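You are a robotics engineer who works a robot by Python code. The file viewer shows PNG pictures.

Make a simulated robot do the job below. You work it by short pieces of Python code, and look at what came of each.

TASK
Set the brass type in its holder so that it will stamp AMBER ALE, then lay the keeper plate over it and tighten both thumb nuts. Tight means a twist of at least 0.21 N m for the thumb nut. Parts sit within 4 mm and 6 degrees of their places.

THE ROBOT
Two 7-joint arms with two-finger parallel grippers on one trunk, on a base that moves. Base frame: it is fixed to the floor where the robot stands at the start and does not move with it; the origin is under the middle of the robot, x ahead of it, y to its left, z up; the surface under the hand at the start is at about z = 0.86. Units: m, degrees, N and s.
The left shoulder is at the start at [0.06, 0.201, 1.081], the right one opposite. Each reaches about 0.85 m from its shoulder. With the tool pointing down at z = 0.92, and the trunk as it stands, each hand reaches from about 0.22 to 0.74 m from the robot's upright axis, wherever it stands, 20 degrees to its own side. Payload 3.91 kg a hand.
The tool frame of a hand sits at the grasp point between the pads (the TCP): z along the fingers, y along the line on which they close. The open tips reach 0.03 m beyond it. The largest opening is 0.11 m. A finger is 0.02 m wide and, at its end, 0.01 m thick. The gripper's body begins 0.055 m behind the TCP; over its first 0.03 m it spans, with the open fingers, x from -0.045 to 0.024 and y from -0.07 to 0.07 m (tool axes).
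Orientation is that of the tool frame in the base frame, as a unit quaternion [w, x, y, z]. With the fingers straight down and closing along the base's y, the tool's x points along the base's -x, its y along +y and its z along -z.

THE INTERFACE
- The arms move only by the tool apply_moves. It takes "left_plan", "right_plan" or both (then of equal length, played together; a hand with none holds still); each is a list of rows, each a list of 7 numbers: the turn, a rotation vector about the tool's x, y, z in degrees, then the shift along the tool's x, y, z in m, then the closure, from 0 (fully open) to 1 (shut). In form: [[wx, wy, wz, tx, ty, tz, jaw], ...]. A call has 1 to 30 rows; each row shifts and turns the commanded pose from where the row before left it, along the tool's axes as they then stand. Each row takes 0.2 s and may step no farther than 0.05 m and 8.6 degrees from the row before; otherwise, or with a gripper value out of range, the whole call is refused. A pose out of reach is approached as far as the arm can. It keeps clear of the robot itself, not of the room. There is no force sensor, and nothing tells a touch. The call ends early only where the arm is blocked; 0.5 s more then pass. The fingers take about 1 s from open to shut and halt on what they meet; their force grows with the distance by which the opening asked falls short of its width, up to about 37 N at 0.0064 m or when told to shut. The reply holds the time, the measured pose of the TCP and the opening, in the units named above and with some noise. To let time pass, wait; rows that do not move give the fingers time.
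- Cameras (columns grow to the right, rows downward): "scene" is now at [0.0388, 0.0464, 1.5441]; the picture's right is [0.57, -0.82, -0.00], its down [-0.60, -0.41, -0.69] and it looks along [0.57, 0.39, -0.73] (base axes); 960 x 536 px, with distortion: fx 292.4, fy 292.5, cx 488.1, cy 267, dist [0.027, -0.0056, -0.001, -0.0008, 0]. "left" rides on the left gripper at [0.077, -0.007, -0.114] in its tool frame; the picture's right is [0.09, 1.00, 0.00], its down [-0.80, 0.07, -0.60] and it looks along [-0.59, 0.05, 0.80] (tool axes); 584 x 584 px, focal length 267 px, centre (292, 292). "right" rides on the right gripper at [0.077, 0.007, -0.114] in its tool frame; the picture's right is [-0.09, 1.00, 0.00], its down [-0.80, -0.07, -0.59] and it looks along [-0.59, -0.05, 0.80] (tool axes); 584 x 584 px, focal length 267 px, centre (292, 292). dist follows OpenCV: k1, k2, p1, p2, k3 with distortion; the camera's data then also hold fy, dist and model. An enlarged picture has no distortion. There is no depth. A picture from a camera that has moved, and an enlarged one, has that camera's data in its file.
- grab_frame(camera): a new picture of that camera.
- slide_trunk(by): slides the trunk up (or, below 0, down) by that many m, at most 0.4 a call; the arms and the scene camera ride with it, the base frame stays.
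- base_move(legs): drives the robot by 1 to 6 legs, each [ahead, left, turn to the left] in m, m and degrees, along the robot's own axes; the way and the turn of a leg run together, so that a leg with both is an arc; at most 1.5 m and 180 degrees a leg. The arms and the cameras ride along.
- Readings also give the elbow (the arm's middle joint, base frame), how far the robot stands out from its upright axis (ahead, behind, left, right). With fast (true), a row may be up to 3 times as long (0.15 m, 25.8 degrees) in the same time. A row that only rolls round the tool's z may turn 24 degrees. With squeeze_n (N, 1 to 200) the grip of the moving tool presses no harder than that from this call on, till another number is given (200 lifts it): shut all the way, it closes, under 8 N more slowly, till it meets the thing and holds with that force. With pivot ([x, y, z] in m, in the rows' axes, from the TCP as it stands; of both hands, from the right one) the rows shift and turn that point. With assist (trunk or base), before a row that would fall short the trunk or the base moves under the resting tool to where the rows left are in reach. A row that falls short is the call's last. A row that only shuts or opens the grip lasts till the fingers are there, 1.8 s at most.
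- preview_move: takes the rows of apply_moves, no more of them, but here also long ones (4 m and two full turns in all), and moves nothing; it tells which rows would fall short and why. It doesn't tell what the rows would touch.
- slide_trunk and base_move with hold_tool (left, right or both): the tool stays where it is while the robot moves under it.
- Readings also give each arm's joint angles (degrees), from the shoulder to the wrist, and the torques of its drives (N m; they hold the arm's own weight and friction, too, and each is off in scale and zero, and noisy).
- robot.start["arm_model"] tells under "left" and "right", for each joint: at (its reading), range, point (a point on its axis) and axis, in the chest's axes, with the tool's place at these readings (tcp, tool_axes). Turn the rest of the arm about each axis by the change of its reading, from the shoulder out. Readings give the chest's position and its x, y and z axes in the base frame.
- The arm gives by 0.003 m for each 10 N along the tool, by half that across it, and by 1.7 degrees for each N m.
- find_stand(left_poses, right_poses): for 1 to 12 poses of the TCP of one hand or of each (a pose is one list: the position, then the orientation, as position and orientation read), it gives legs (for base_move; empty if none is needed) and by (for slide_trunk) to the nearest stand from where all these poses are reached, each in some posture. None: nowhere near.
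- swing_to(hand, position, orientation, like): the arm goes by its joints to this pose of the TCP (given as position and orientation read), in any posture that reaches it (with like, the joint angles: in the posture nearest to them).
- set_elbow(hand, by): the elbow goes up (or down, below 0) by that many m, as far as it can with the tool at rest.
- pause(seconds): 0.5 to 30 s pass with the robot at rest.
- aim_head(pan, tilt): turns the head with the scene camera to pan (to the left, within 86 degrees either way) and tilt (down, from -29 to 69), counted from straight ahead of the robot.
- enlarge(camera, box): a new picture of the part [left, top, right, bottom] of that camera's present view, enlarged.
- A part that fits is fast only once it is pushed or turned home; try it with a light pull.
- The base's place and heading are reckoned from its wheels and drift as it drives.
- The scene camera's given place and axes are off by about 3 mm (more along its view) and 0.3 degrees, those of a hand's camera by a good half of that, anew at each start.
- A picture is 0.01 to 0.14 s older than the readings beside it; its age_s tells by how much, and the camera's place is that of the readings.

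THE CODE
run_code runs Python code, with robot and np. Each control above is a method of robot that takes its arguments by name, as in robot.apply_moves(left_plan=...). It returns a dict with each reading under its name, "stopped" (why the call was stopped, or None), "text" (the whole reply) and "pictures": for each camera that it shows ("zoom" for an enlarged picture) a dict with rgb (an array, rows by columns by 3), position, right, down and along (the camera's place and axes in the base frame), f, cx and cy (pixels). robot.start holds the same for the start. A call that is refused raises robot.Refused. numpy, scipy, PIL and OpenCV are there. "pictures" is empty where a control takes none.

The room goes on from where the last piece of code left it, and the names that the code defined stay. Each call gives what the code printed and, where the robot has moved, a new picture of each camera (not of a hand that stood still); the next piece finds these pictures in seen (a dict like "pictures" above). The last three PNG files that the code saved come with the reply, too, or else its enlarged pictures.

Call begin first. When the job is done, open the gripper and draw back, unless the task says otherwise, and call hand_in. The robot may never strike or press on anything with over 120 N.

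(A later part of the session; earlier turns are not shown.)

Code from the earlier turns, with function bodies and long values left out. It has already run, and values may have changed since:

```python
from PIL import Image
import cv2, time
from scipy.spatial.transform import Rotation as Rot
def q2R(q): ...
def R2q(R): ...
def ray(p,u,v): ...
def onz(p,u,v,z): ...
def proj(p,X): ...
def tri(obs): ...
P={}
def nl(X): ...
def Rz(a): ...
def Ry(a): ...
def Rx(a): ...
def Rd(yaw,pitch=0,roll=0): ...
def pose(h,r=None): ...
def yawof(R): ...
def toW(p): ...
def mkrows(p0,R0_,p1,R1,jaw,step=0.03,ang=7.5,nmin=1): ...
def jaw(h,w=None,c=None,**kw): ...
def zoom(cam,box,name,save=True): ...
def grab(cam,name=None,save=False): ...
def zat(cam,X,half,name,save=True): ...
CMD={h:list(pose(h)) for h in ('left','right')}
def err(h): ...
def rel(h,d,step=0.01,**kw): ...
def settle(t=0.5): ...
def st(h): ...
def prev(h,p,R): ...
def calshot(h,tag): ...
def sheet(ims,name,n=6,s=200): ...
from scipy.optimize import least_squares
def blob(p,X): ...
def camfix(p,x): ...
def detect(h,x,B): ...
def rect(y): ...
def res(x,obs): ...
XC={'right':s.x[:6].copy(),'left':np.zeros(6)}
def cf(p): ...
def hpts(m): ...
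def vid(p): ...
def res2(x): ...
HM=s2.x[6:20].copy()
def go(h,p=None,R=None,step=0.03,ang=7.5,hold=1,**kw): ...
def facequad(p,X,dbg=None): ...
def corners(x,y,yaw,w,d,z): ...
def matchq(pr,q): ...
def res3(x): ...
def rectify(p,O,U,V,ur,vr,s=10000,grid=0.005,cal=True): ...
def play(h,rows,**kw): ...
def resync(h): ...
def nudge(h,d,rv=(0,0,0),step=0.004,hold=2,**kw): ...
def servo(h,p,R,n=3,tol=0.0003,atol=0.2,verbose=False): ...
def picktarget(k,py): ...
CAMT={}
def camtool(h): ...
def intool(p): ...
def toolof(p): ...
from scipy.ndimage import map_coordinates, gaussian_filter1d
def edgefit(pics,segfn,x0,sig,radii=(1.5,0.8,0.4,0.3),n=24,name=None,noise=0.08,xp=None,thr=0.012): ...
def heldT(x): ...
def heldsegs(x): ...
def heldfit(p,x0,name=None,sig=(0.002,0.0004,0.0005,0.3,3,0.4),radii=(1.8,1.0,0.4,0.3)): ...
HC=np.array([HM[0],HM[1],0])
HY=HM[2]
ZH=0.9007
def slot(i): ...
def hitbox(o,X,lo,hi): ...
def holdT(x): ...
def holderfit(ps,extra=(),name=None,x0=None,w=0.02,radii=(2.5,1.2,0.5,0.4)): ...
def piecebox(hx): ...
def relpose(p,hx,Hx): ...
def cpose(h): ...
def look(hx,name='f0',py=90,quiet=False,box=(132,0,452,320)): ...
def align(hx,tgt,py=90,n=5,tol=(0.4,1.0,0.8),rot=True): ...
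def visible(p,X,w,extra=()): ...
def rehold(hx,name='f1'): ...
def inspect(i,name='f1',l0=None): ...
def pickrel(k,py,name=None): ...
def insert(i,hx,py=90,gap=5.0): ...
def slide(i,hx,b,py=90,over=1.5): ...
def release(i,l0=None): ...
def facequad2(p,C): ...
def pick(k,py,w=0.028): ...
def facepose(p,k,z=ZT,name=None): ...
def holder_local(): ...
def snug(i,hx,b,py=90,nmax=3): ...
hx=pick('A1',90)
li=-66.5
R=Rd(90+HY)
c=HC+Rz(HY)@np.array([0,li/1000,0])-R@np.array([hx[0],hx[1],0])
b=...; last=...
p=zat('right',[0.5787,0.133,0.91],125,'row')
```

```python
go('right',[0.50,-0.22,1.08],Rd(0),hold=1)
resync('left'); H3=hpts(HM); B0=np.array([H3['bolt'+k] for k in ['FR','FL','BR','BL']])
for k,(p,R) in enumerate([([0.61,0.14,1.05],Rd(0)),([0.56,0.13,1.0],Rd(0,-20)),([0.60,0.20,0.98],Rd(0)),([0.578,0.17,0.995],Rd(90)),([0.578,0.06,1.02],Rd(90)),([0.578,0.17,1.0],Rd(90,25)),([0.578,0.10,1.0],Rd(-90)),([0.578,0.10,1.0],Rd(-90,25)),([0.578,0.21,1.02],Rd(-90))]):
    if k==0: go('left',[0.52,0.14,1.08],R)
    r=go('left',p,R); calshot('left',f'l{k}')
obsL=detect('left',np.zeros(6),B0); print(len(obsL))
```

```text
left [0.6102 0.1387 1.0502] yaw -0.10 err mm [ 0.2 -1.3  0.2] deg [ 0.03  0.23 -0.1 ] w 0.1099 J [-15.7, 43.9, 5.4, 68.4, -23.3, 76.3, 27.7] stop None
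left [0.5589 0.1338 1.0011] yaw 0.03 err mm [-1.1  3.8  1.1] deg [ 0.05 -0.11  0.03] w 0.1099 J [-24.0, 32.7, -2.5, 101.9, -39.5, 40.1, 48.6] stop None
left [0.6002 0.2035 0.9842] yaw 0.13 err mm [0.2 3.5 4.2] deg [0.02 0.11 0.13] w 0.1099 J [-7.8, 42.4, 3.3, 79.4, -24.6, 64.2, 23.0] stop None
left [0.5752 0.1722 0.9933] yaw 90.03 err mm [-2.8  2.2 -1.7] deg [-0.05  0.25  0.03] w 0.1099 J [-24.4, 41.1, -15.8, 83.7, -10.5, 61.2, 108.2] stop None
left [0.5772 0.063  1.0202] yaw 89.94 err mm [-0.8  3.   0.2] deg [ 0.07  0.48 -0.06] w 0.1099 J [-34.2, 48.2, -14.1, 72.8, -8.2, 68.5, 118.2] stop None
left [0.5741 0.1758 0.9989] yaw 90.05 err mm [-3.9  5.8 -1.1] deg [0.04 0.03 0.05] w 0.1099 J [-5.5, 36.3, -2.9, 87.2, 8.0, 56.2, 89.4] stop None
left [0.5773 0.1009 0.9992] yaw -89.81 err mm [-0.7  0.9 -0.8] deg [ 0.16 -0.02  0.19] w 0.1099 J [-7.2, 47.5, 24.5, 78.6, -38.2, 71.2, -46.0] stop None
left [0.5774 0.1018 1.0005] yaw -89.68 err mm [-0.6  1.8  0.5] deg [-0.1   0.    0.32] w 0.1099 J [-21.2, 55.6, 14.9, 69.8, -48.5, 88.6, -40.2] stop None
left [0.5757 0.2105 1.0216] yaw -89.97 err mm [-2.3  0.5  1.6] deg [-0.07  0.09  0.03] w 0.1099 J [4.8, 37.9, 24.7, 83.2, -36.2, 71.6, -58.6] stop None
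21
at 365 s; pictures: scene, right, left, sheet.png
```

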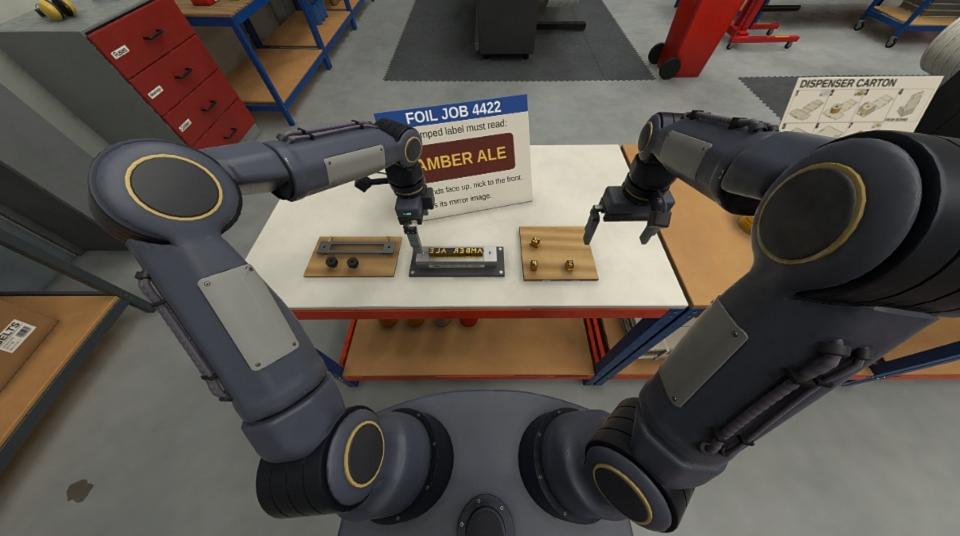

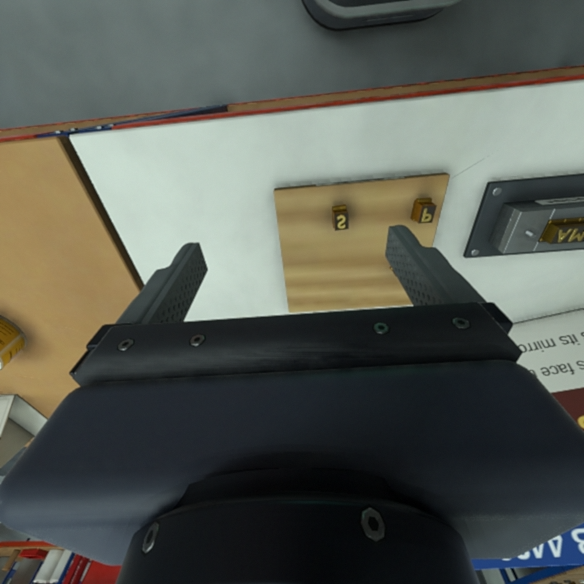

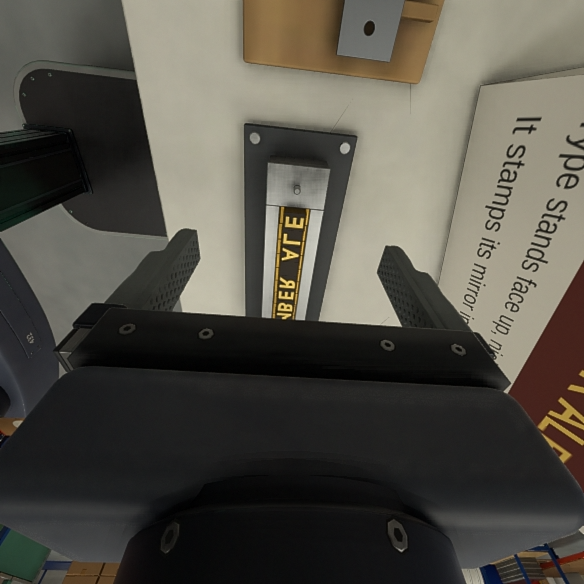

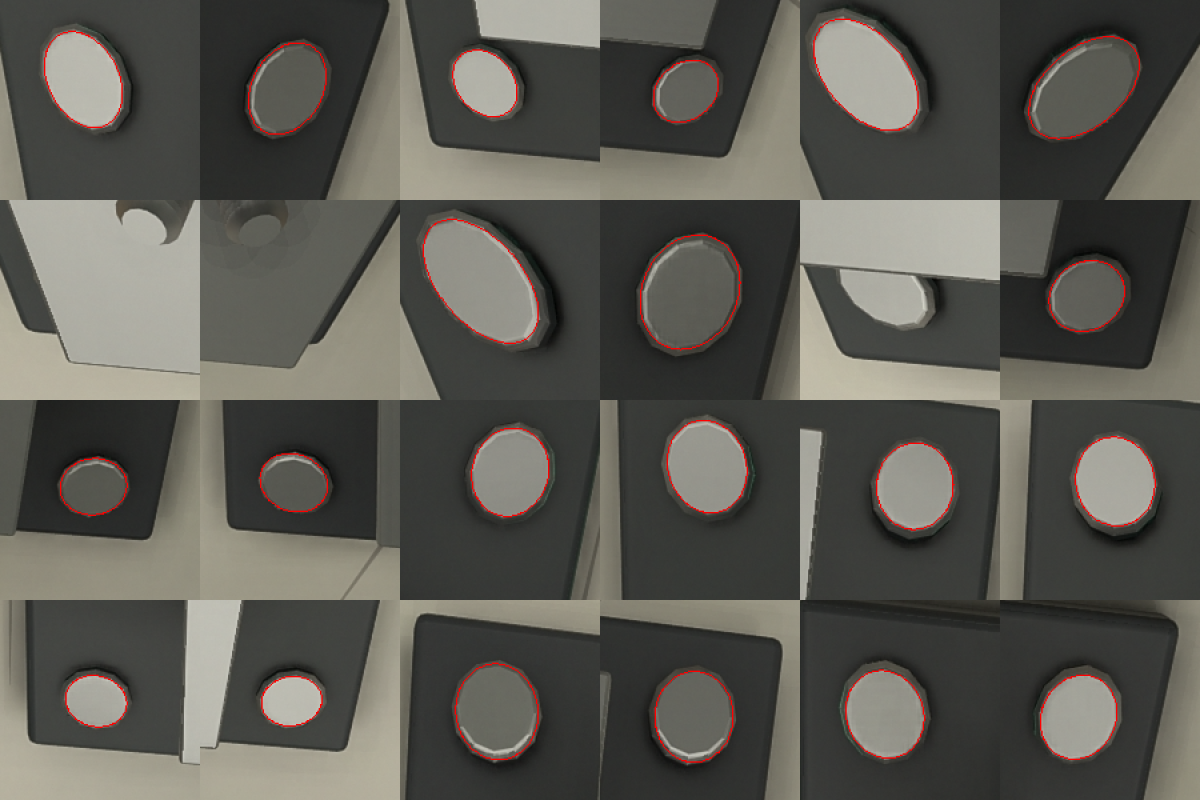

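```python
keys=[]; OL=[(vid(p),p,i,uv) for i,p,uv in obsL]; NG=len(keys)
def res4(x):
    D=x[9:].reshape(NG,6); out=[]
    for g,p,i,uv in OL:
        X=B0[i]+x[6:9]; out+=list((proj(camfix(p,x[:6]+D[g]),X)-uv)/p['f']*np.linalg.norm(X-p['position'])*1000/0.15)
    return np.r_[out,x[:3]/0.0015,x[3:6]/np.radians(0.2),x[6:9]/0.0005,(D[:,:3]/0.0006).ravel(),(D[:,3:]/np.radians(0.1)).ravel()]
s4=least_squares(res4,np.zeros(9+NG*6)); sd=np.sqrt(np.diag(np.linalg.inv(s4.jac.T@s4.jac)))
print(s4.x[:3]*1000,np.degrees(s4.x[3:6]),s4.x[6:9]*1000,sd[:9]*1000,np.std(s4.fun[:2*len(OL)])*0.15)
XC['left']=s4.x[:6].copy(); CAMT['left']=camtool('left'); print(CAMT['left'])
sc=toW(seen['scene']); print('card corner',onz(sc,403,222,0.864),onz(sc,532,200,0.864))
sk=P['skeep']
for n,uv,z in [('holeL',(232,215),0.88),('holeR',(708,216),0.88),('nutA',(282,317),0.892),('nutB',(436,323),0.892)]: print(n,onz(sk,*uv,z))
for j,(p,R) in enumerate([([0.60,0.42,1.0],Rd(-90)),([0.65,0.42,1.0],Rd(0)),([0.56,0.44,0.98],Rd(0,-20))]):
    go('left',p,R); settle(0.6); st('left'); grab('left',f'kg{j}')
    zat('left',[0.625,0.335,0.88],49,f'k{j}R',save=False); zat('left',[0.625,0.515,0.88],49,f'k{j}L',save=False); zat('left',[0.572,0.48,0.885],49,f'k{j}A',save=False); zat('left',[0.572,0.425,0.885],49,f'k{j}B',save=False)
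for j in range(3): sheet([P[f'k{j}{e}']['rgb'] for e in 'RLAB'],f's{j}',2,584)
```

```text
[ 0.5188  0.0898 -0.3447] [-0.1307  0.0755 -0.2275] [-0.5813 -1.3032 -0.1895] [0.5392 0.5788 0.4921 1.9977 1.5832 1.0748 0.2422 0.2454 0.4412] 0.058568468823048114
(array([ 0.0778, -0.0081, -0.1153]), array([[ 0.0872, -0.8014, -0.5918],
       [ 0.9962,  0.07  ,  0.052 ],
       [-0.0002, -0.5941,  0.8044]]))
card corner [0.7352 0.3145 0.864 ] [ 0.8296 -0.0965  0.864 ]
holeL [0.6254 0.5157 0.88  ]
holeR [0.6227 0.3342 0.88  ]
nutA [0.568  0.4748 0.892 ]
nutB [0.5647 0.4184 0.892 ]
left [0.5975 0.4219 0.998 ] yaw -89.97 err mm [-2.5  1.9 -2. ] deg [-0.16  0.02  0.03] w 0.1099 J [26.1, 37.4, 21.2, 72.8, -34.4, 71.7, -87.5] stop None
left [0.6489 0.4211 1.0005] yaw 0.13 err mm [-1.1  1.1  0.5] deg [-0.2   0.26  0.13] w 0.1099 J [14.5, 45.0, 4.9, 56.7, -23.7, 75.8, -5.0] stop None
left [0.5585 0.4408 0.9822] yaw 0.15 err mm [-1.5  0.8  2.2] deg [0.06 0.12 0.15] w 0.1099 J [25.1, 22.5, 5.6, 98.3, -23.0, 35.1, -7.1] stop None
at 373 s; pictures: scene, left, s0.png, s1.png, s2.png
```

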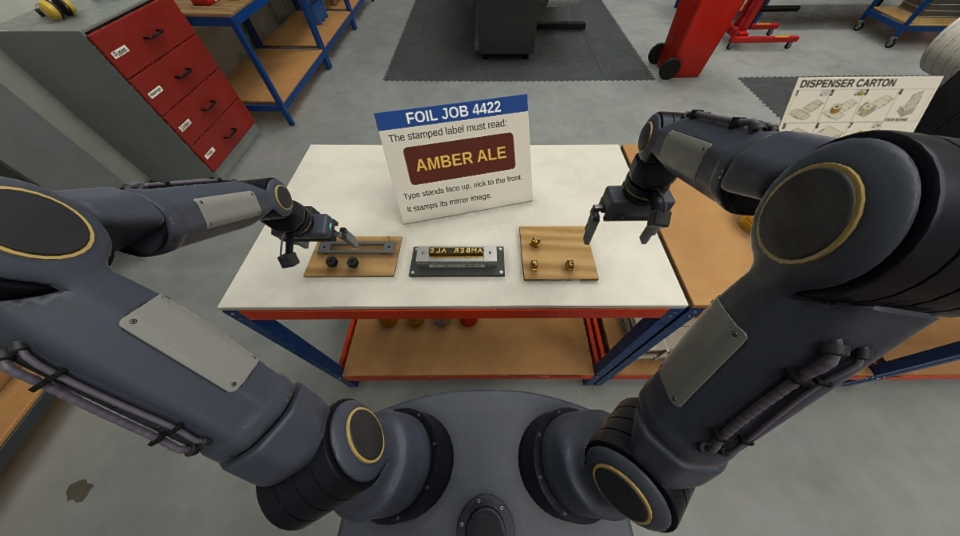

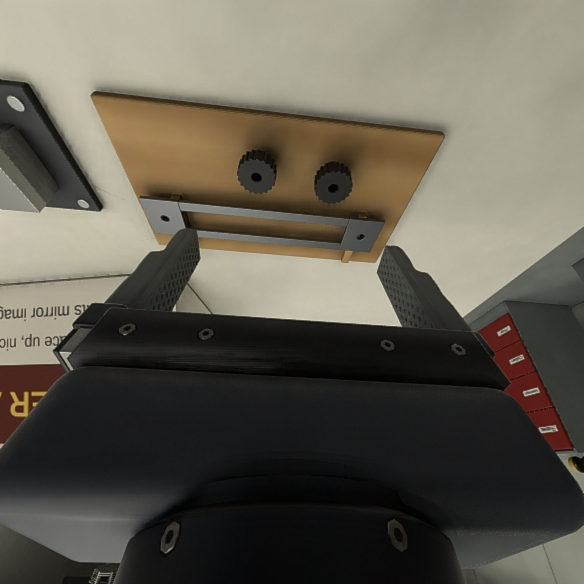

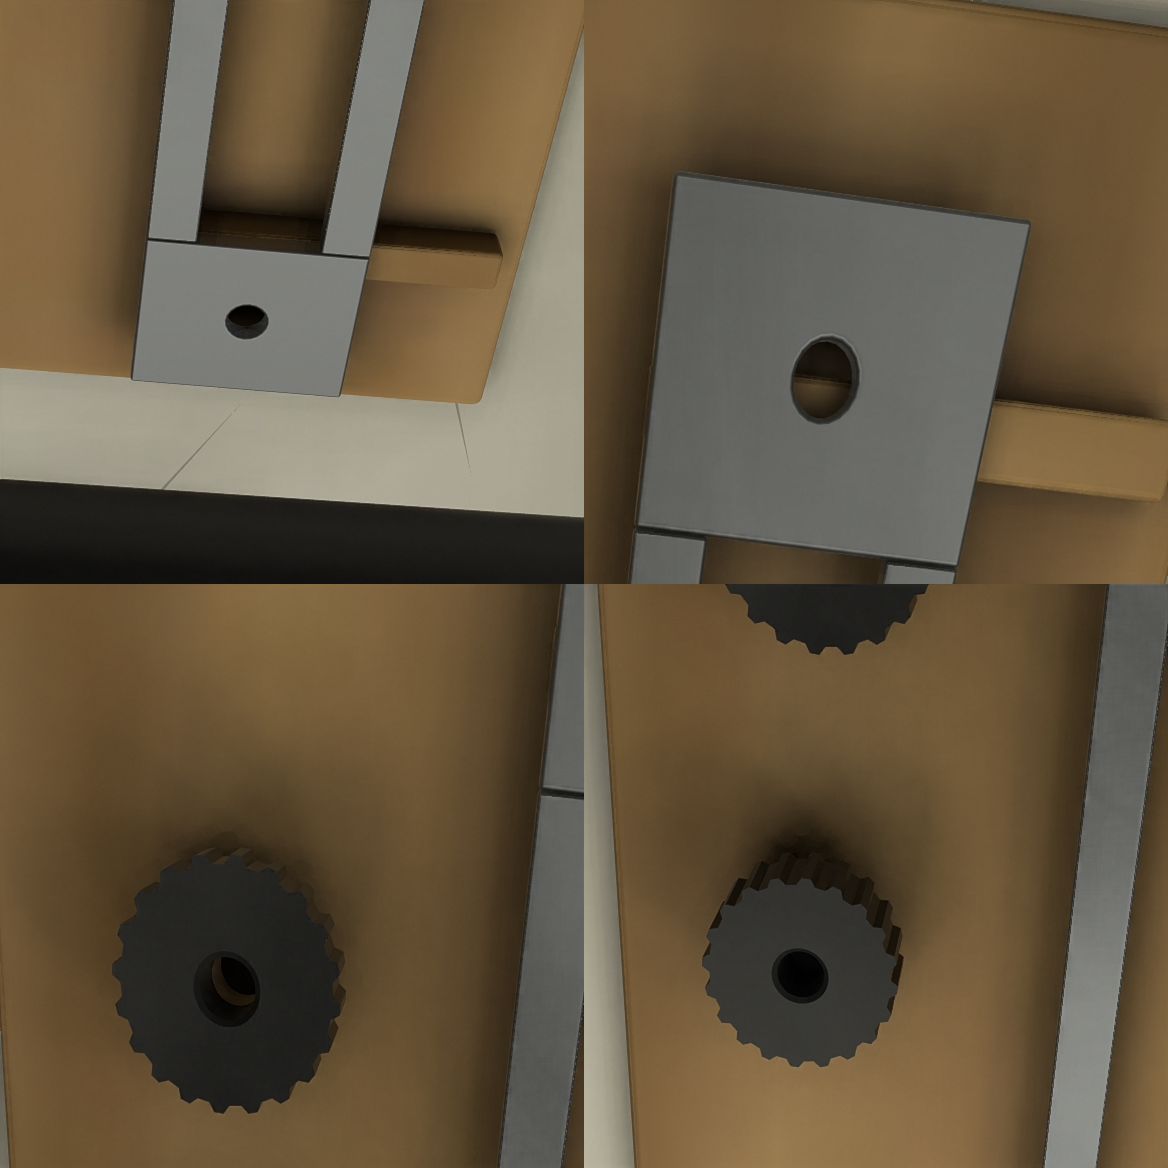

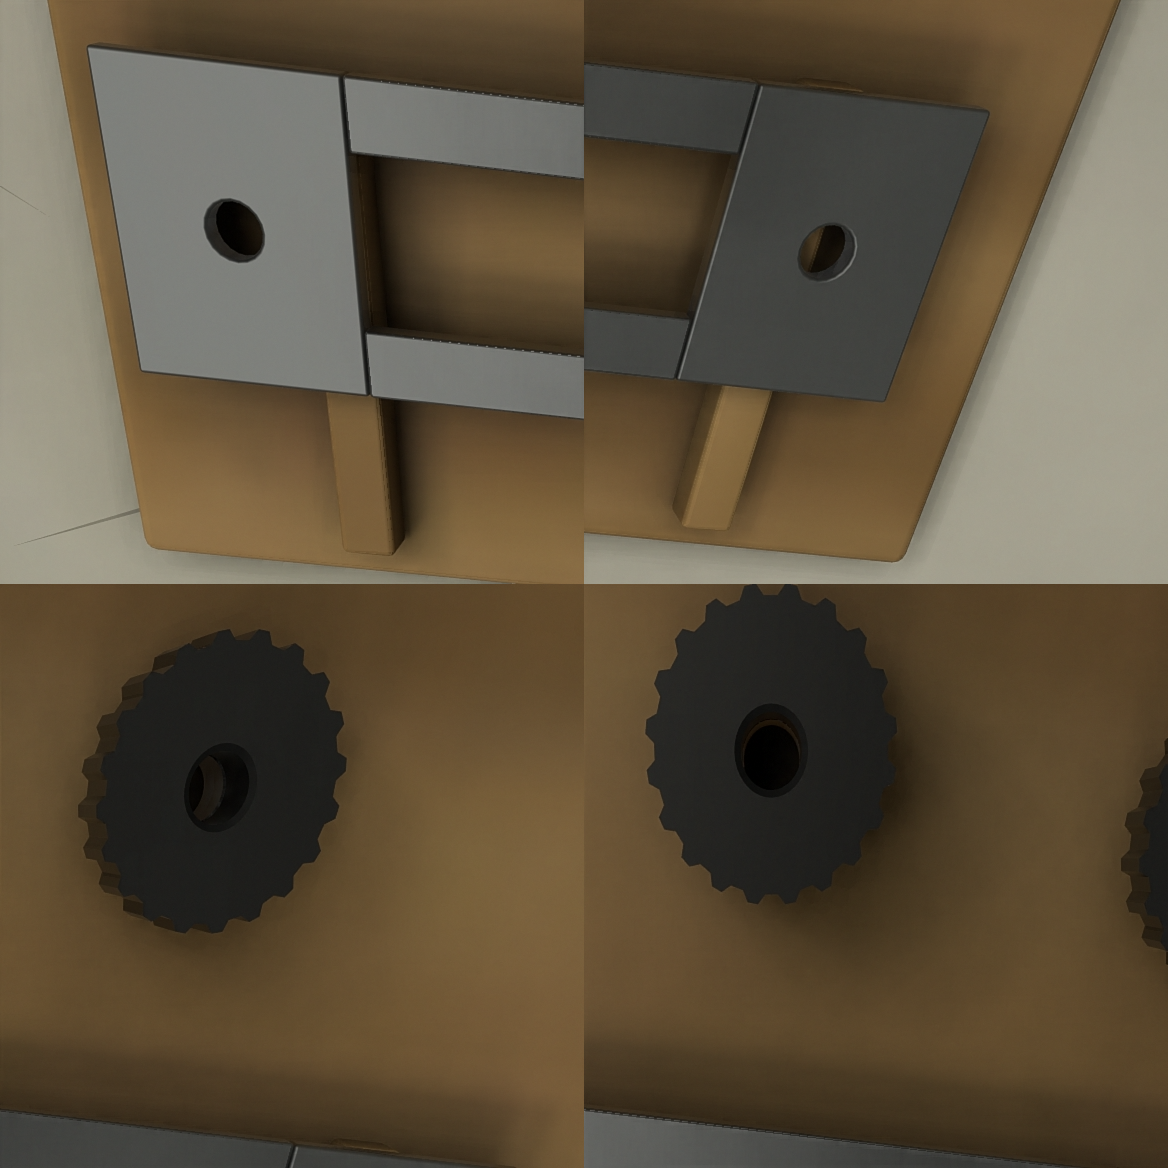

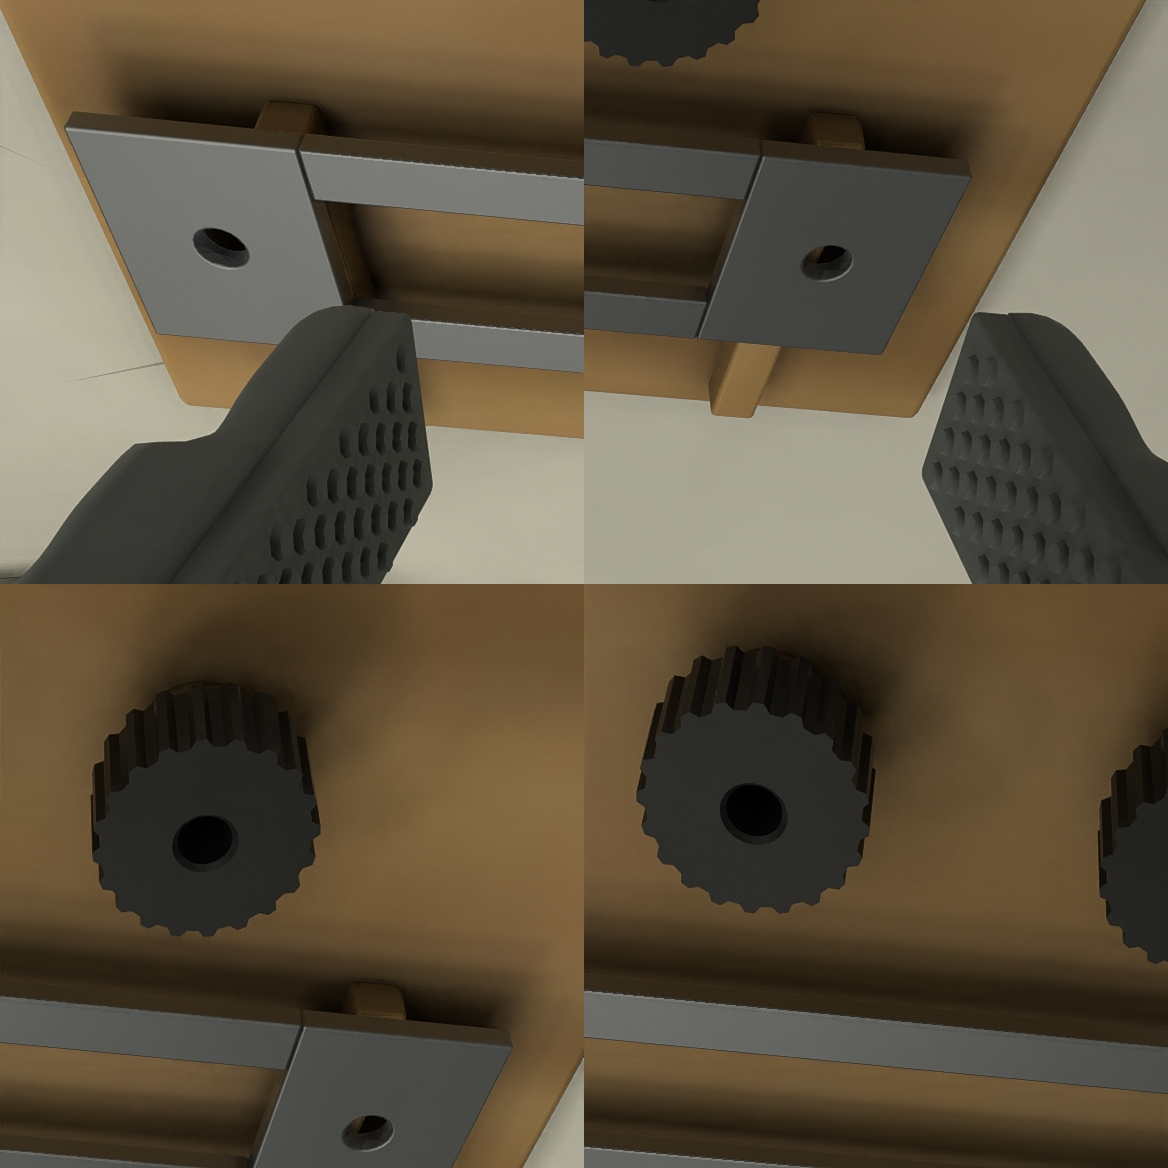

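```python
KM={'k0R':{'cFR':(131,379),'cBR':(340,397),'hR':(247,321),'sFR':(196,242),'sBR':(323,253)},'k0L':{'cFL':(676,172),'cBL':(1031,221),'hL':(825,379),'sFL':(705,540),'sBL':(886,563)},'k0A':{'A':(227,989)},'k0B':{'B':(800,976)},
'k1R':{'cFR':(87,45),'cBR':(141,372),'hR':(234,230),'sFR':(352,153),'sBR':(366,332)},'k1L':{'cFL':(990,111),'cBL':(885,402),'hL':(827,252),'sFL':(737,153),'sBL':(689,319)},'k1A':{'A':(220,787)},'k1B':{'B':(771,750)},
'k2R':{'cFR':(66,126),'cBR':(157,334),'hR':(221,247),'bFR':(73,112)},'k2L':{'cFL':(971,177),'cBL':(881,355),'hL':(826,263),'sFL':(744,199),'bFL':(967,160)},'k2A':{'A':(205,843)},'k2B':{'B':(753,813)}}
def kpts(m):
    cx,cy,cz,t,a,b,sa,sb,hb,th_,ax,ay,bx,by,nz=m; d={}
    for nm,sx,sy in [('FR',-1,-1),('FL',-1,1),('BR',1,-1),('BL',1,1)]:
        d['c'+nm]=(sx*a,sy*b,0); d['s'+nm]=(sx*sa,sy*sb,0); d['b'+nm]=(sx*a,sy*b,-th_)
    d['hL']=(0,hb,0);d['hR']=(0,-hb,0)
    d={k:np.array([cx,cy,cz])+Rz(t)@np.array(v) for k,v in d.items()}; d['A']=np.array([ax,ay,nz]); d['B']=np.array([bx,by,nz]); return d
def res5(x):
    H=kpts(x[:15]);D=x[15:].reshape(3,6);out=[]
    for n,d in KM.items():
        p=camfix(P[n],XC['left']+D[int(n[1])])
        for k,uv in d.items(): out+=list((proj(p,H[k])-np.array(uv)%584)/p['f']*np.linalg.norm(H[k]-p['position'])*1000/0.15)
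    return np.r_[out,(D[:,:3]/0.0006).ravel(),(D[:,3:]/np.radians(0.1)).ravel()]
s5=least_squares(res5,np.r_[0.624,0.425,0.88,0,0.02,0.107,0.011,0.073,0.09,0.003,0.568,0.475,0.565,0.418,0.892,np.zeros(18)]); sd=np.sqrt(np.diag(np.linalg.inv(s5.jac.T@s5.jac)))
for n,v,e in zip('cx,cy,cz,t,a,b,sa,sb,hb,th,ax,ay,bx,by,nz'.split(','),s5.x,sd): print(n,round(v,4),round(e,4))
print(np.std(s5.fun)*0.15); KP=s5.x[:15]; KD=s5.x[15:].reshape(3,6); H=kpts(KP)
print('board',tri([(camfix(P['k1L'],XC['left']+KD[1]),905-584,561),(camfix(P['k2L'],XC['left']+KD[2]),915-584,416)]),tri([(camfix(P['k1R'],XC['left']+KD[1]),146,547),(camfix(P['k0R'],XC['left']+KD[0]),482,403)]))
ims=[rectify(camfix(P['k1B'],KD[1]),H['B'],[0,-1,0],[1,0,0],(-.018,.018),(-.018,.018),15000,grid=0.002),rectify(camfix(P['k0L'],KD[0]),H['hL'],[0,-1,0],[1,0,0],(-.018,.018),(-.018,.018),15000,grid=0.002)]
p=camfix(P['k2B'],KD[2]); dv=(cf(p)['position']-H['B']); dv[2]=0; dv/=np.linalg.norm(dv)
ims.append(rectify(p,H['B']+dv*0.013,np.cross([0,0,1],dv),[0,0,1],(-.018,.018),(-.026,.010),15000,grid=0.002))
Image.fromarray(np.hstack([i[:538] for i in ims])).save('s0.png')
```

```text
cx 0.6197 0.0006
cy 0.4171 0.0005
cz 0.8798 0.0012
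t -0.5814 0.0619
a 0.0197 0.0001
b 0.1053 0.0006
sa 0.0111 0.0001
sb 0.0731 0.0004
hb 0.0896 0.0005
th 0.0034 0.0002
ax 0.5647 0.0004
ay 0.4677 0.0004
bx 0.5618 0.0004
by 0.4115 0.0004
nz 0.8909 0.0012
0.08774651035787792
board (array([0.6699, 0.5406, 0.8669]), array([0.0002, 0.0002])) (array([0.67  , 0.301 , 0.8648]), array([0.0001, 0.0001]))
at 373 s; pictures: s0.png
```

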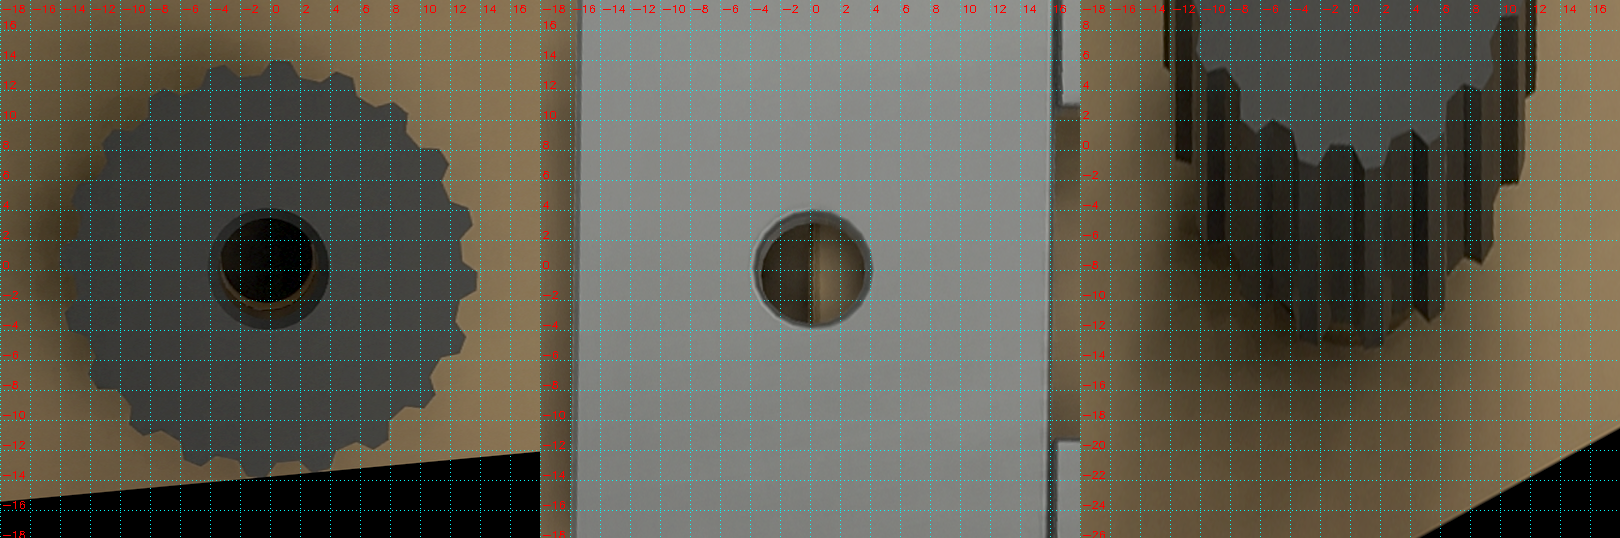

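```python
a,b_=intool(P['k2R']),intool(P['k2L'])
for z in (0.028,0.03,0.032):
    print(z,onz(a,411,315,z),onz(a,432,485,z),onz(b_,389,313,z),onz(b_,338,474,z))
KC=KP[:3].copy(); KY=KP[3]
jaw('left',0.049)
go('left',[KC[0],KC[1],0.99],Rd(-90+KY)); go('left',[KC[0],KC[1],0.93],Rd(-90+KY),step=0.015,hold=2); st('left')
p=zoom('left',(132,0,452,320),'kk')
```

```text
0.028 [ 0.0109 -0.0561  0.028 ] [-0.0077 -0.0562  0.028 ] [0.0111 0.054  0.028 ] [-0.0079  0.0542  0.028 ]
0.03 [ 0.01   -0.0568  0.03  ] [-0.0089 -0.0568  0.03  ] [0.0102 0.0548 0.03  ] [-0.0091  0.055   0.03  ]
0.032 [ 0.009  -0.0574  0.032 ] [-0.0101 -0.0575  0.032 ] [0.0093 0.0557 0.032 ] [-0.0102  0.0559  0.032 ]
left [0.6195 0.4205 0.9311] yaw -90.39 err mm [-0.2  3.4  1.1] deg [-0.32  0.05  0.2 ] w 0.049 J [27.3, 45.9, 21.5, 70.6, -38.3, 66.0, -86.0] stop None
at 379 s; pictures: scene, left, kk.png
```

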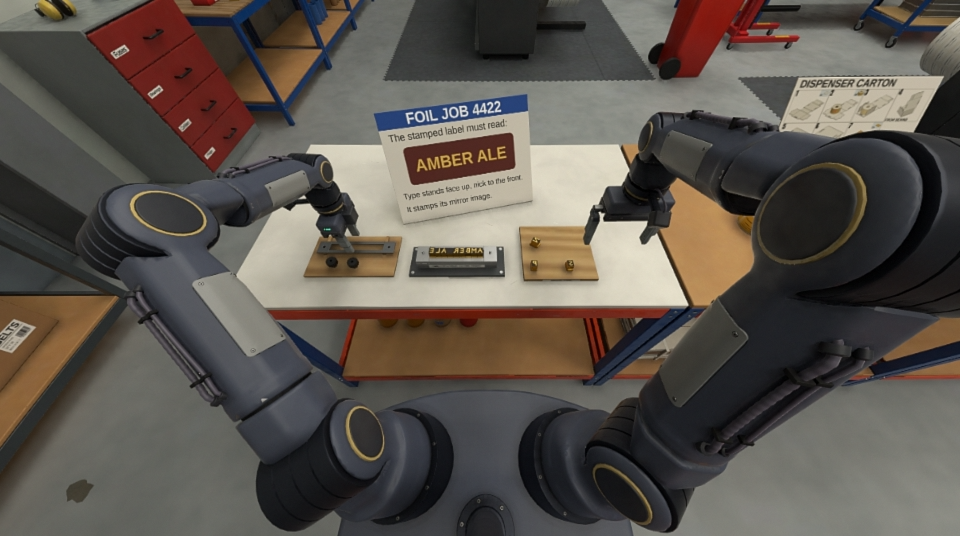

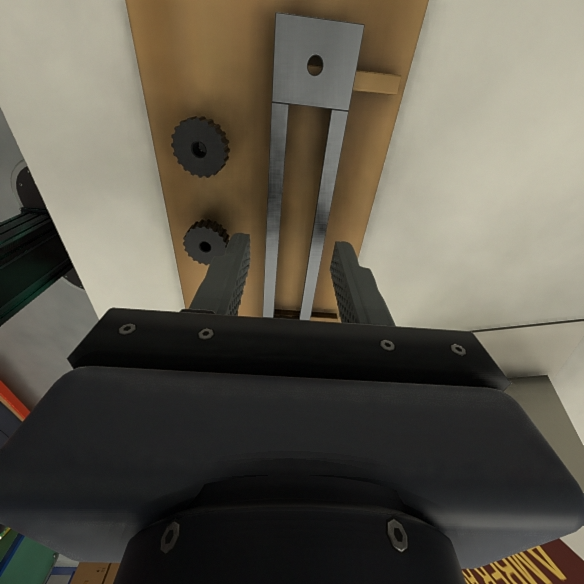

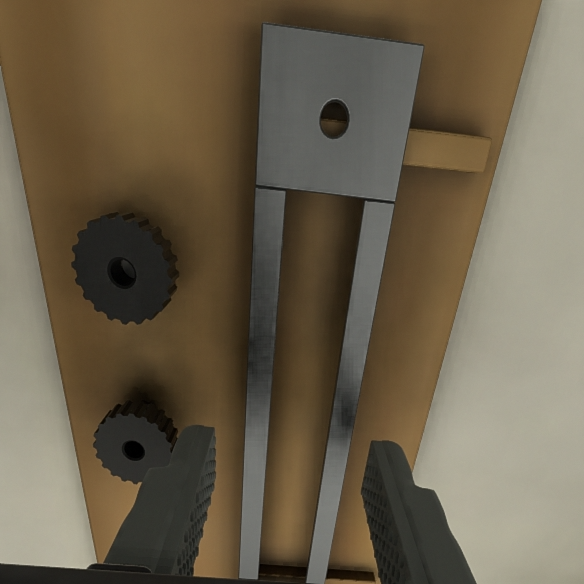

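```python
YM={'left':-0.0009,'right':-0.0003}
def circ(c,r,n=12): 
    a=np.linspace(0,2*np.pi,n+1); pts=[np.array(c)+[r*np.cos(t),r*np.sin(t),0] for t in a]; return [(pts[i],pts[i+1],None) for i in range(n)]
def keeper_local():
    L=[]; ys=np.linspace(-0.104,0.104,17)
    for sx in (-1,1):
        for y0,y1 in zip(ys[:-1],ys[1:]): L.append(((sx*0.0197,y0,0),(sx*0.0197,y1,0),None))
    ys=np.linspace(-0.071,0.071,13)
    for sx in (-1,1):
        for y0,y1 in zip(ys[:-1],ys[1:]): L.append(((sx*0.0111,y0,0),(sx*0.0111,y1,0),None))
    for sy in (-1,1):
        for x0 in (-0.018,-0.006,0.006): L.append(((x0,sy*0.1053,0),(x0+0.012,sy*0.1053,0),None))
        for x0 in (-0.009,0.0): L.append(((x0,sy*0.0731,0),(x0+0.009,sy*0.0731,0),None))
    return L
def keeperfit(p,x0,w,name=None,radii=(3,1.5,0.6,0.4),sig=(0.003,0.003,0.001,0.7,0.15,0.15)):
    t,R=holdT(x0); L=[s_ for s_ in keeper_local() if visible(p,np.array([t+R@s_[0],t+R@s_[1]]),w).all()]
    def segs(x):
        t,R=holdT(x); return [(t+R@np.array(a),t+R@np.array(b),c) for a,b,c in L]
    return edgefit([cf(p)],segs,x0,sig,radii=radii,n=8,name=name,thr=0.005)
KX=np.array([*KC,KY,0,0])
def keeprel(w,name='f0',zt=0.0305-0.0034-0.0022):
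    p=zoom('left',(132,0,452,320),'kk',save=False); x,info=keeperfit(p,KX,w,name); tp,tR=toolof(p); t,R=holdT(x)
    Rt=R@Rd(-90); d=t-Rt@np.array([0,YM['left'],zt])-tp; rv=np.degrees(Rot.from_matrix(Rt@tR.T).as_rotvec())
    print('keeper',((x-KX)*[1000,1000,1000,1,1,1]).round(2),info['n'],round(info['mad'],2),'d',(d*1000).round(2),'rv',rv.round(2)); return d,rv
d,rv=keeprel(0.049); nudge('left',d+[0,0,0.010],rv,step=0.006)
d,rv=keeprel(0.049); nudge('left',d,rv*0.7,step=0.004)
d,rv=keeprel(0.049)
```

```text
keeper [ 0.49 -1.   -0.    0.01 -0.14  0.01] 393 0.11 d [  2.73  -0.07 -26.27] rv [ 0.18 -0.01 -0.3 ]
keeper [ 1.59  0.46  0.04 -0.01 -0.2   0.02] 322 0.11 d [  0.06   1.36 -10.19] rv [-0.35  0.03  0.21]
keeper [-0.13  0.42 -0.46  0.02 -0.13  0.02] 306 0.11 d [ 0.58 -0.27  1.09] rv [-0.26  0.    0.18]
at 381 s; pictures: scene, left, f0.png
```

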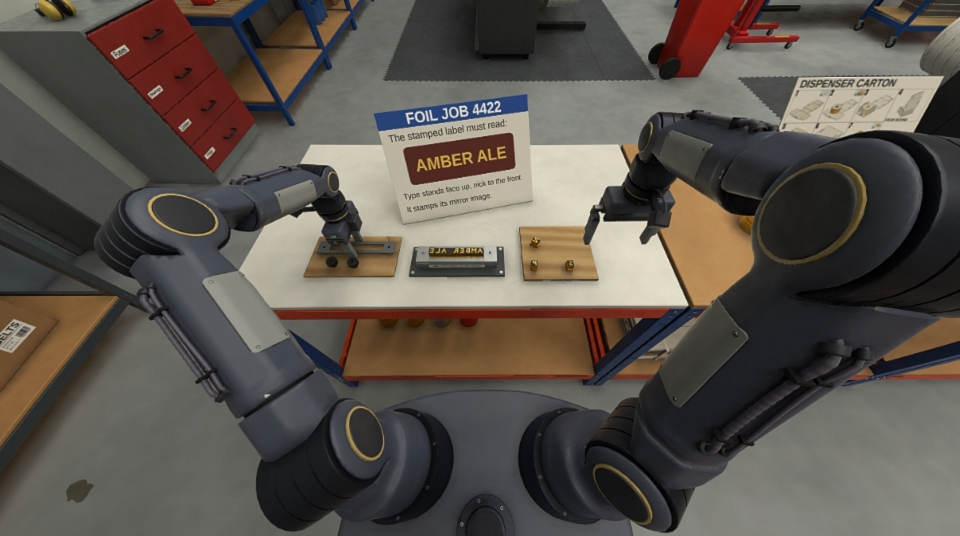

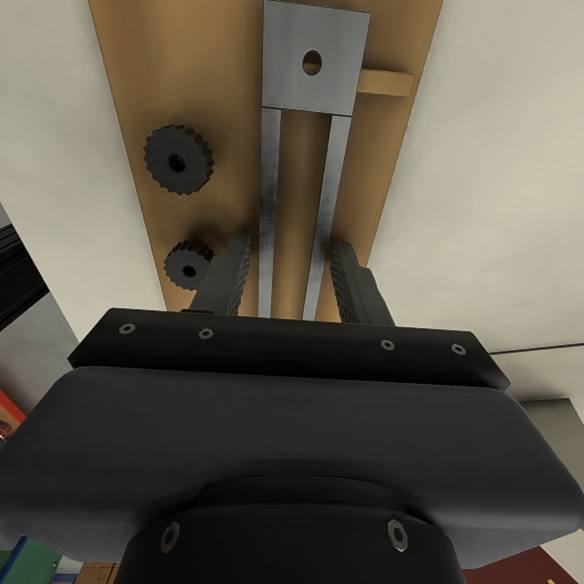

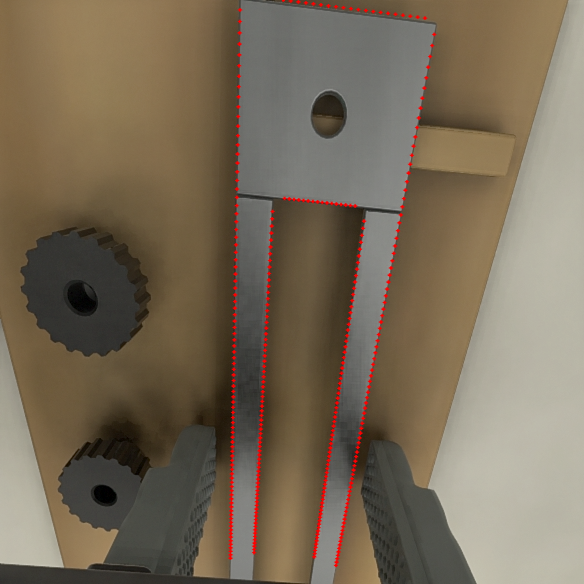

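```python
nudge('left',d,rv*0.5); d,rv=keeprel(0.049,None)
if d[2]>0.0007: nudge('left',[0,0,d[2]*0.8]); d,rv=keeprel(0.049,None)
jaw('left',c=1,squeeze_n=25); settle(0.5); st('left'); d,rv=keeprel(0.04,None)
def heldkeeper(name='f1',x0=None):
    p=zoom('left',(132,0,452,320),'hk',save=False); tp,tR=toolof(p)
    Rk=tR@Rd(-90).T
    t0=np.array([0,YM['left'],0.0248]) if x0 is None else x0[0]
    if x0 is not None: Rk=tR@x0[1]
    e=Rot.from_matrix(Rk).as_euler('ZXY',degrees=True)
    x,info=keeperfit(p,np.r_[tp+tR@t0,e],0.04,name,radii=(2,1,0.5,0.4),sig=(0.002,0.002,0.001,0.5,1.5,0.5))
    t,R=holdT(x); kt=(tR.T@(t-tp),tR.T@R)
    print('keeper in tool',(kt[0]*1000).round(2),np.degrees(Rot.from_matrix(Rd(-90)@kt[1]).as_rotvec()).round(2),info['n'],round(info['mad'],2)); return kt
kt=heldkeeper('f0')
nudge('left',[0,0,0.008],step=0.003); kt=heldkeeper(None)
nudge('left',[0,0,0.02],step=0.006); kt=heldkeeper(); st('left')
```

```text
keeper [ 1.52  0.73  0.17 -0.09 -0.16  0.01] 312 0.1 d [ 0.65 -0.24 -0.44] rv [ 0.06 -0.14 -0.09]
left [0.6206 0.4206 0.9045] yaw -90.55 err mm [-2.6  2.4 -0.1] deg [-0.06 -0.06  0.1 ] w 0.0396 J [27.6, 48.6, 20.5, 70.5, -39.2, 63.3, -86.0] stop None
keeper [ 0.55  0.09 -0.58 -0.06 -0.28  0.03] 286 0.09 d [ 0.   -0.12  0.08] rv [ 0.01  0.13 -0.11]
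keeper in tool [-0.13 -0.95 23.84] [-1.02  0.45 -0.13] 287 0.08
keeper in tool [-0.14 -1.01 24.81] [-0.35  0.04 -0.14] 277 0.08
keeper in tool [-0.15 -1.05 24.55] [-0.85  0.07 -0.19] 289 0.14
left [0.6215 0.4186 0.9331] yaw -90.55 err mm [-1.6  0.5  0.5] deg [-0.06 -0.06  0.1 ] w 0.0396 J [26.8, 46.2, 21.1, 69.7, -38.1, 66.5, -86.5] stop None
at 387 s; pictures: scene, left, f0.png, f1.png
```

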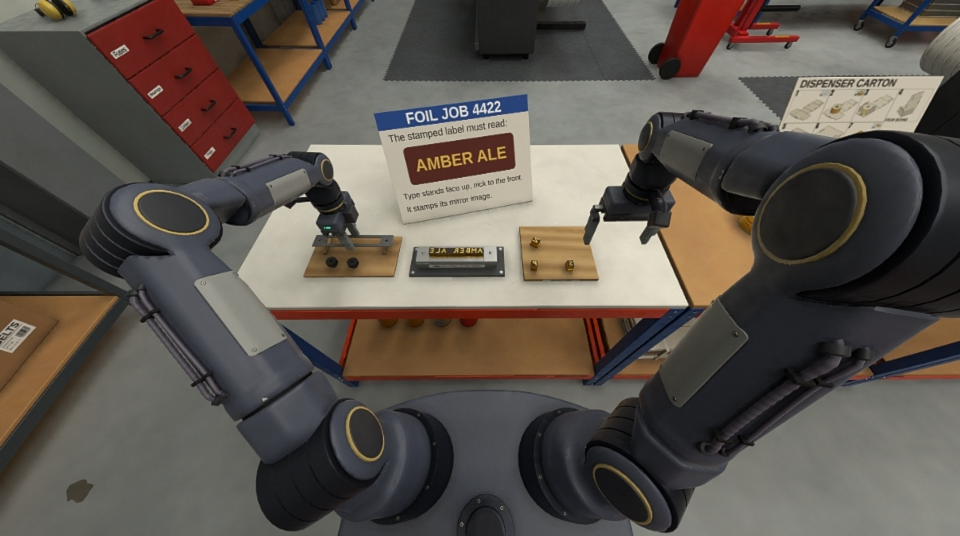

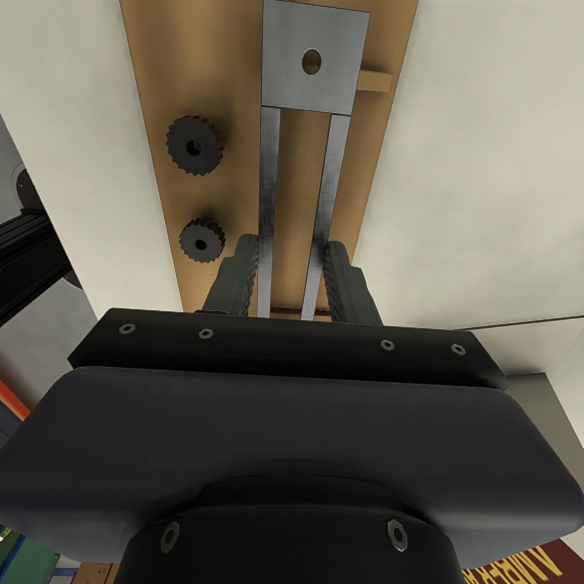

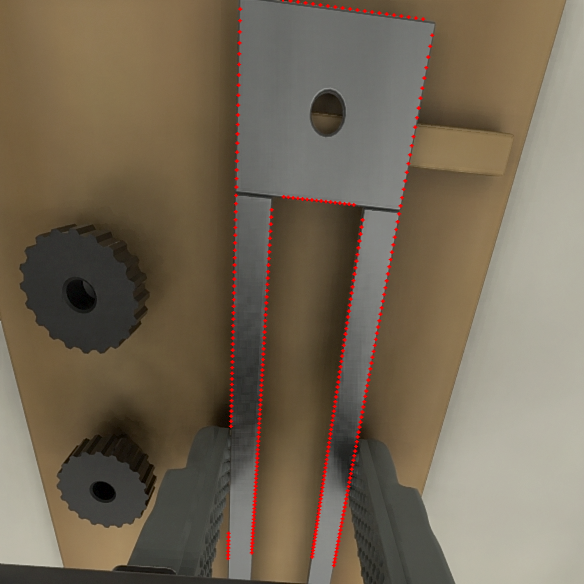

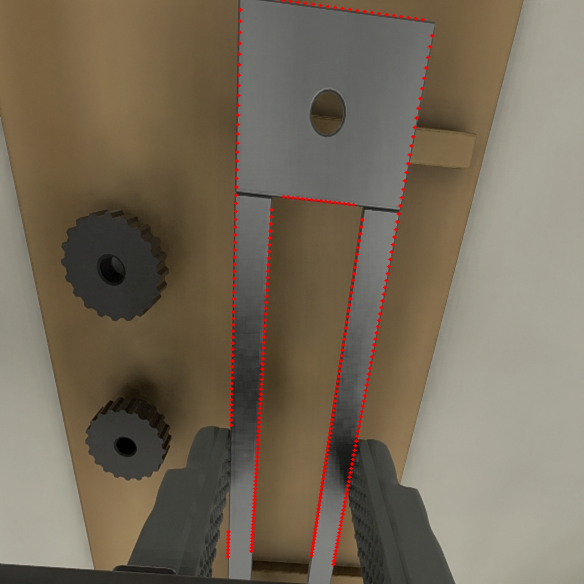

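```python
kt=(np.array([-0.00014,-0.001,0.0248]),Rd(-90).T@Rot.from_rotvec(np.radians([0,0.1,-0.13])).as_matrix())
go('left',[*CMD['left'][0][:2],0.99],None,step=0.015,hold=0)
Rt=Rz(HY)@kt[1].T
c=HC-Rt@kt[0]
go('left',[c[0],c[1],0.99],Rt,step=0.025); go('left',[c[0],c[1],0.958],Rt,step=0.01,hold=2); st('left')
p=zoom('left',(132,0,452,320),'kk'); zat('scene',[0.5787,0.133,0.92],32,'srow')
```

```text
left [0.5788 0.1344 0.9594] yaw -89.97 err mm [-0.9  1.5  1.4] deg [-0.16  0.12  0.12] w 0.0396 J [-2.0, 48.3, 23.7, 83.0, -40.6, 65.3, -47.9] stop None
at 393 s; pictures: scene, left, kk.png, srow.png
```

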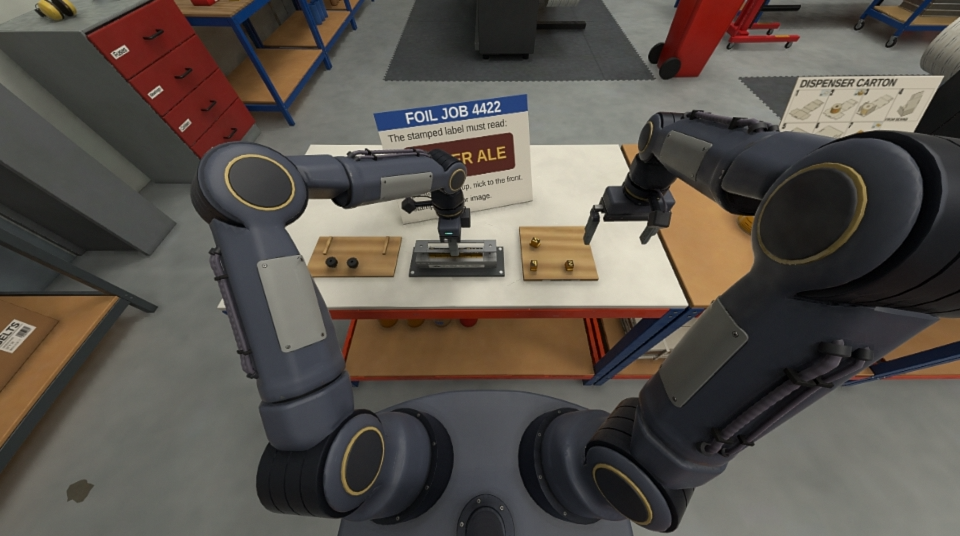

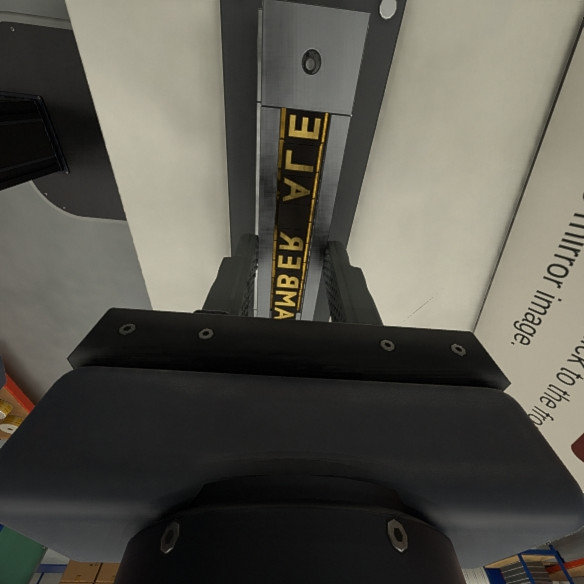

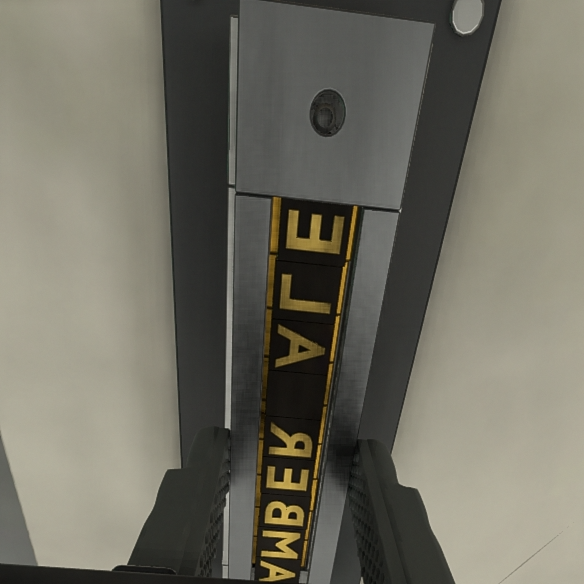

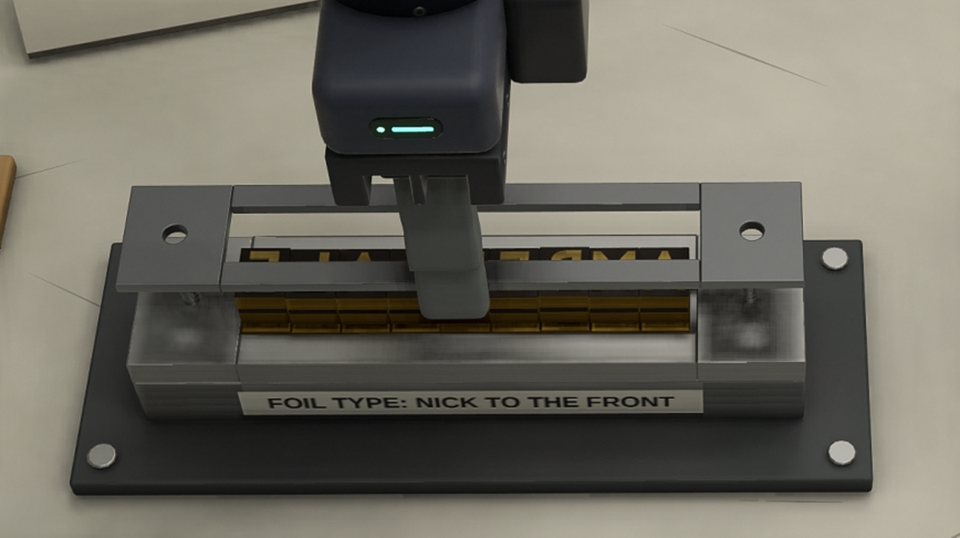

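```python
def klook(name='f0',zk=None):
    ps=[zoom('left',b,'kz%d'%i,save=False) for i,b in enumerate([(240,30,380,170),(220,160,380,320)])]
    tp,tR=toolof(ps[0]); Kt=tp+tR@kt[0]; KR=tR@kt[1]
    zk_=(0.5*(tp[2]+pose('left')[0][2])-kt[0][2]) if zk is None else zk
    dz=0.915-zk_
    out=[];ims=[]
    for p,(l0,l1) in zip(ps,[(0.04,0.10),(-0.06,0.04)]):
        q=dict(p); 
        ims.append(rectify(p,Kt+KR@[0,0,dz],-KR[:,1],KR[:,0],(-l1,-l0),(-0.022,0.022),11000,grid=None))
    im=np.hstack(ims); G=im.astype(np.float32); gold=(G[...,0]-G[...,2])
    res=[]
    for i in range(8):
        lc=0.0652-0.016*i; x0=int((0.10-lc-0.005)*11000); pr=gaussian_filter1d(gold[:,x0:x0+110].mean(1),1.5); g_=np.gradient(pr); v=0.022-(np.arange(len(pr)))/11000
        kb=np.where((v>0.0084)&(v<0.0118))[0]; kf=np.where((v<-0.0084)&(v>-0.0118))[0]
        jb=kb[np.argmin(g_[kb])]; jf=kf[np.argmax(g_[kf])]; res.append((lc*1000,v[jf]*1000,v[jb]*1000))
    res=np.array(res)
    for v in (-0.0111,0.0111): im[int((0.022-v)*11000),::3]=(255,0,0)
    im[::3,int((0.10-0.0731)*11000)]=(255,0,0)
    st_=rectify(ps[0],Kt+KR@[0,0.0896,0.911-zk_],-KR[:,1],KR[:,0],(-0.006,0.006),(-0.006,0.006),40400,grid=0.002)[:im.shape[0]]
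    st_=(np.clip(st_/160.,0,1)*255).astype(np.uint8)
    Image.fromarray(np.hstack([cv2.resize(st_,(484,im.shape[0])),im])).save(name+'.png')
    print('keeper bottom above faces %.1f mm'%((-dz-0.0034)*1000),'tilt',np.degrees(Rot.from_matrix(KR).as_rotvec()).round(2)); print(res.T.round(2)); return res
nudge('left',[0,0,-0.0115],step=0.004); r_=klook()
```

```text
keeper bottom above faces 2.6 mm tilt [-0.02  0.27 -0.07]
[[ 65.2   49.2   33.2   17.2    1.2  -14.8  -30.8  -46.8 ]
 [ -9.55 -10.   -10.   -10.09  -9.91 -10.    -9.64 -10.  ]
 [ 10.18   9.64   9.55   9.55   9.36   9.36   9.64   9.27]]
at 394 s; pictures: scene, left
```

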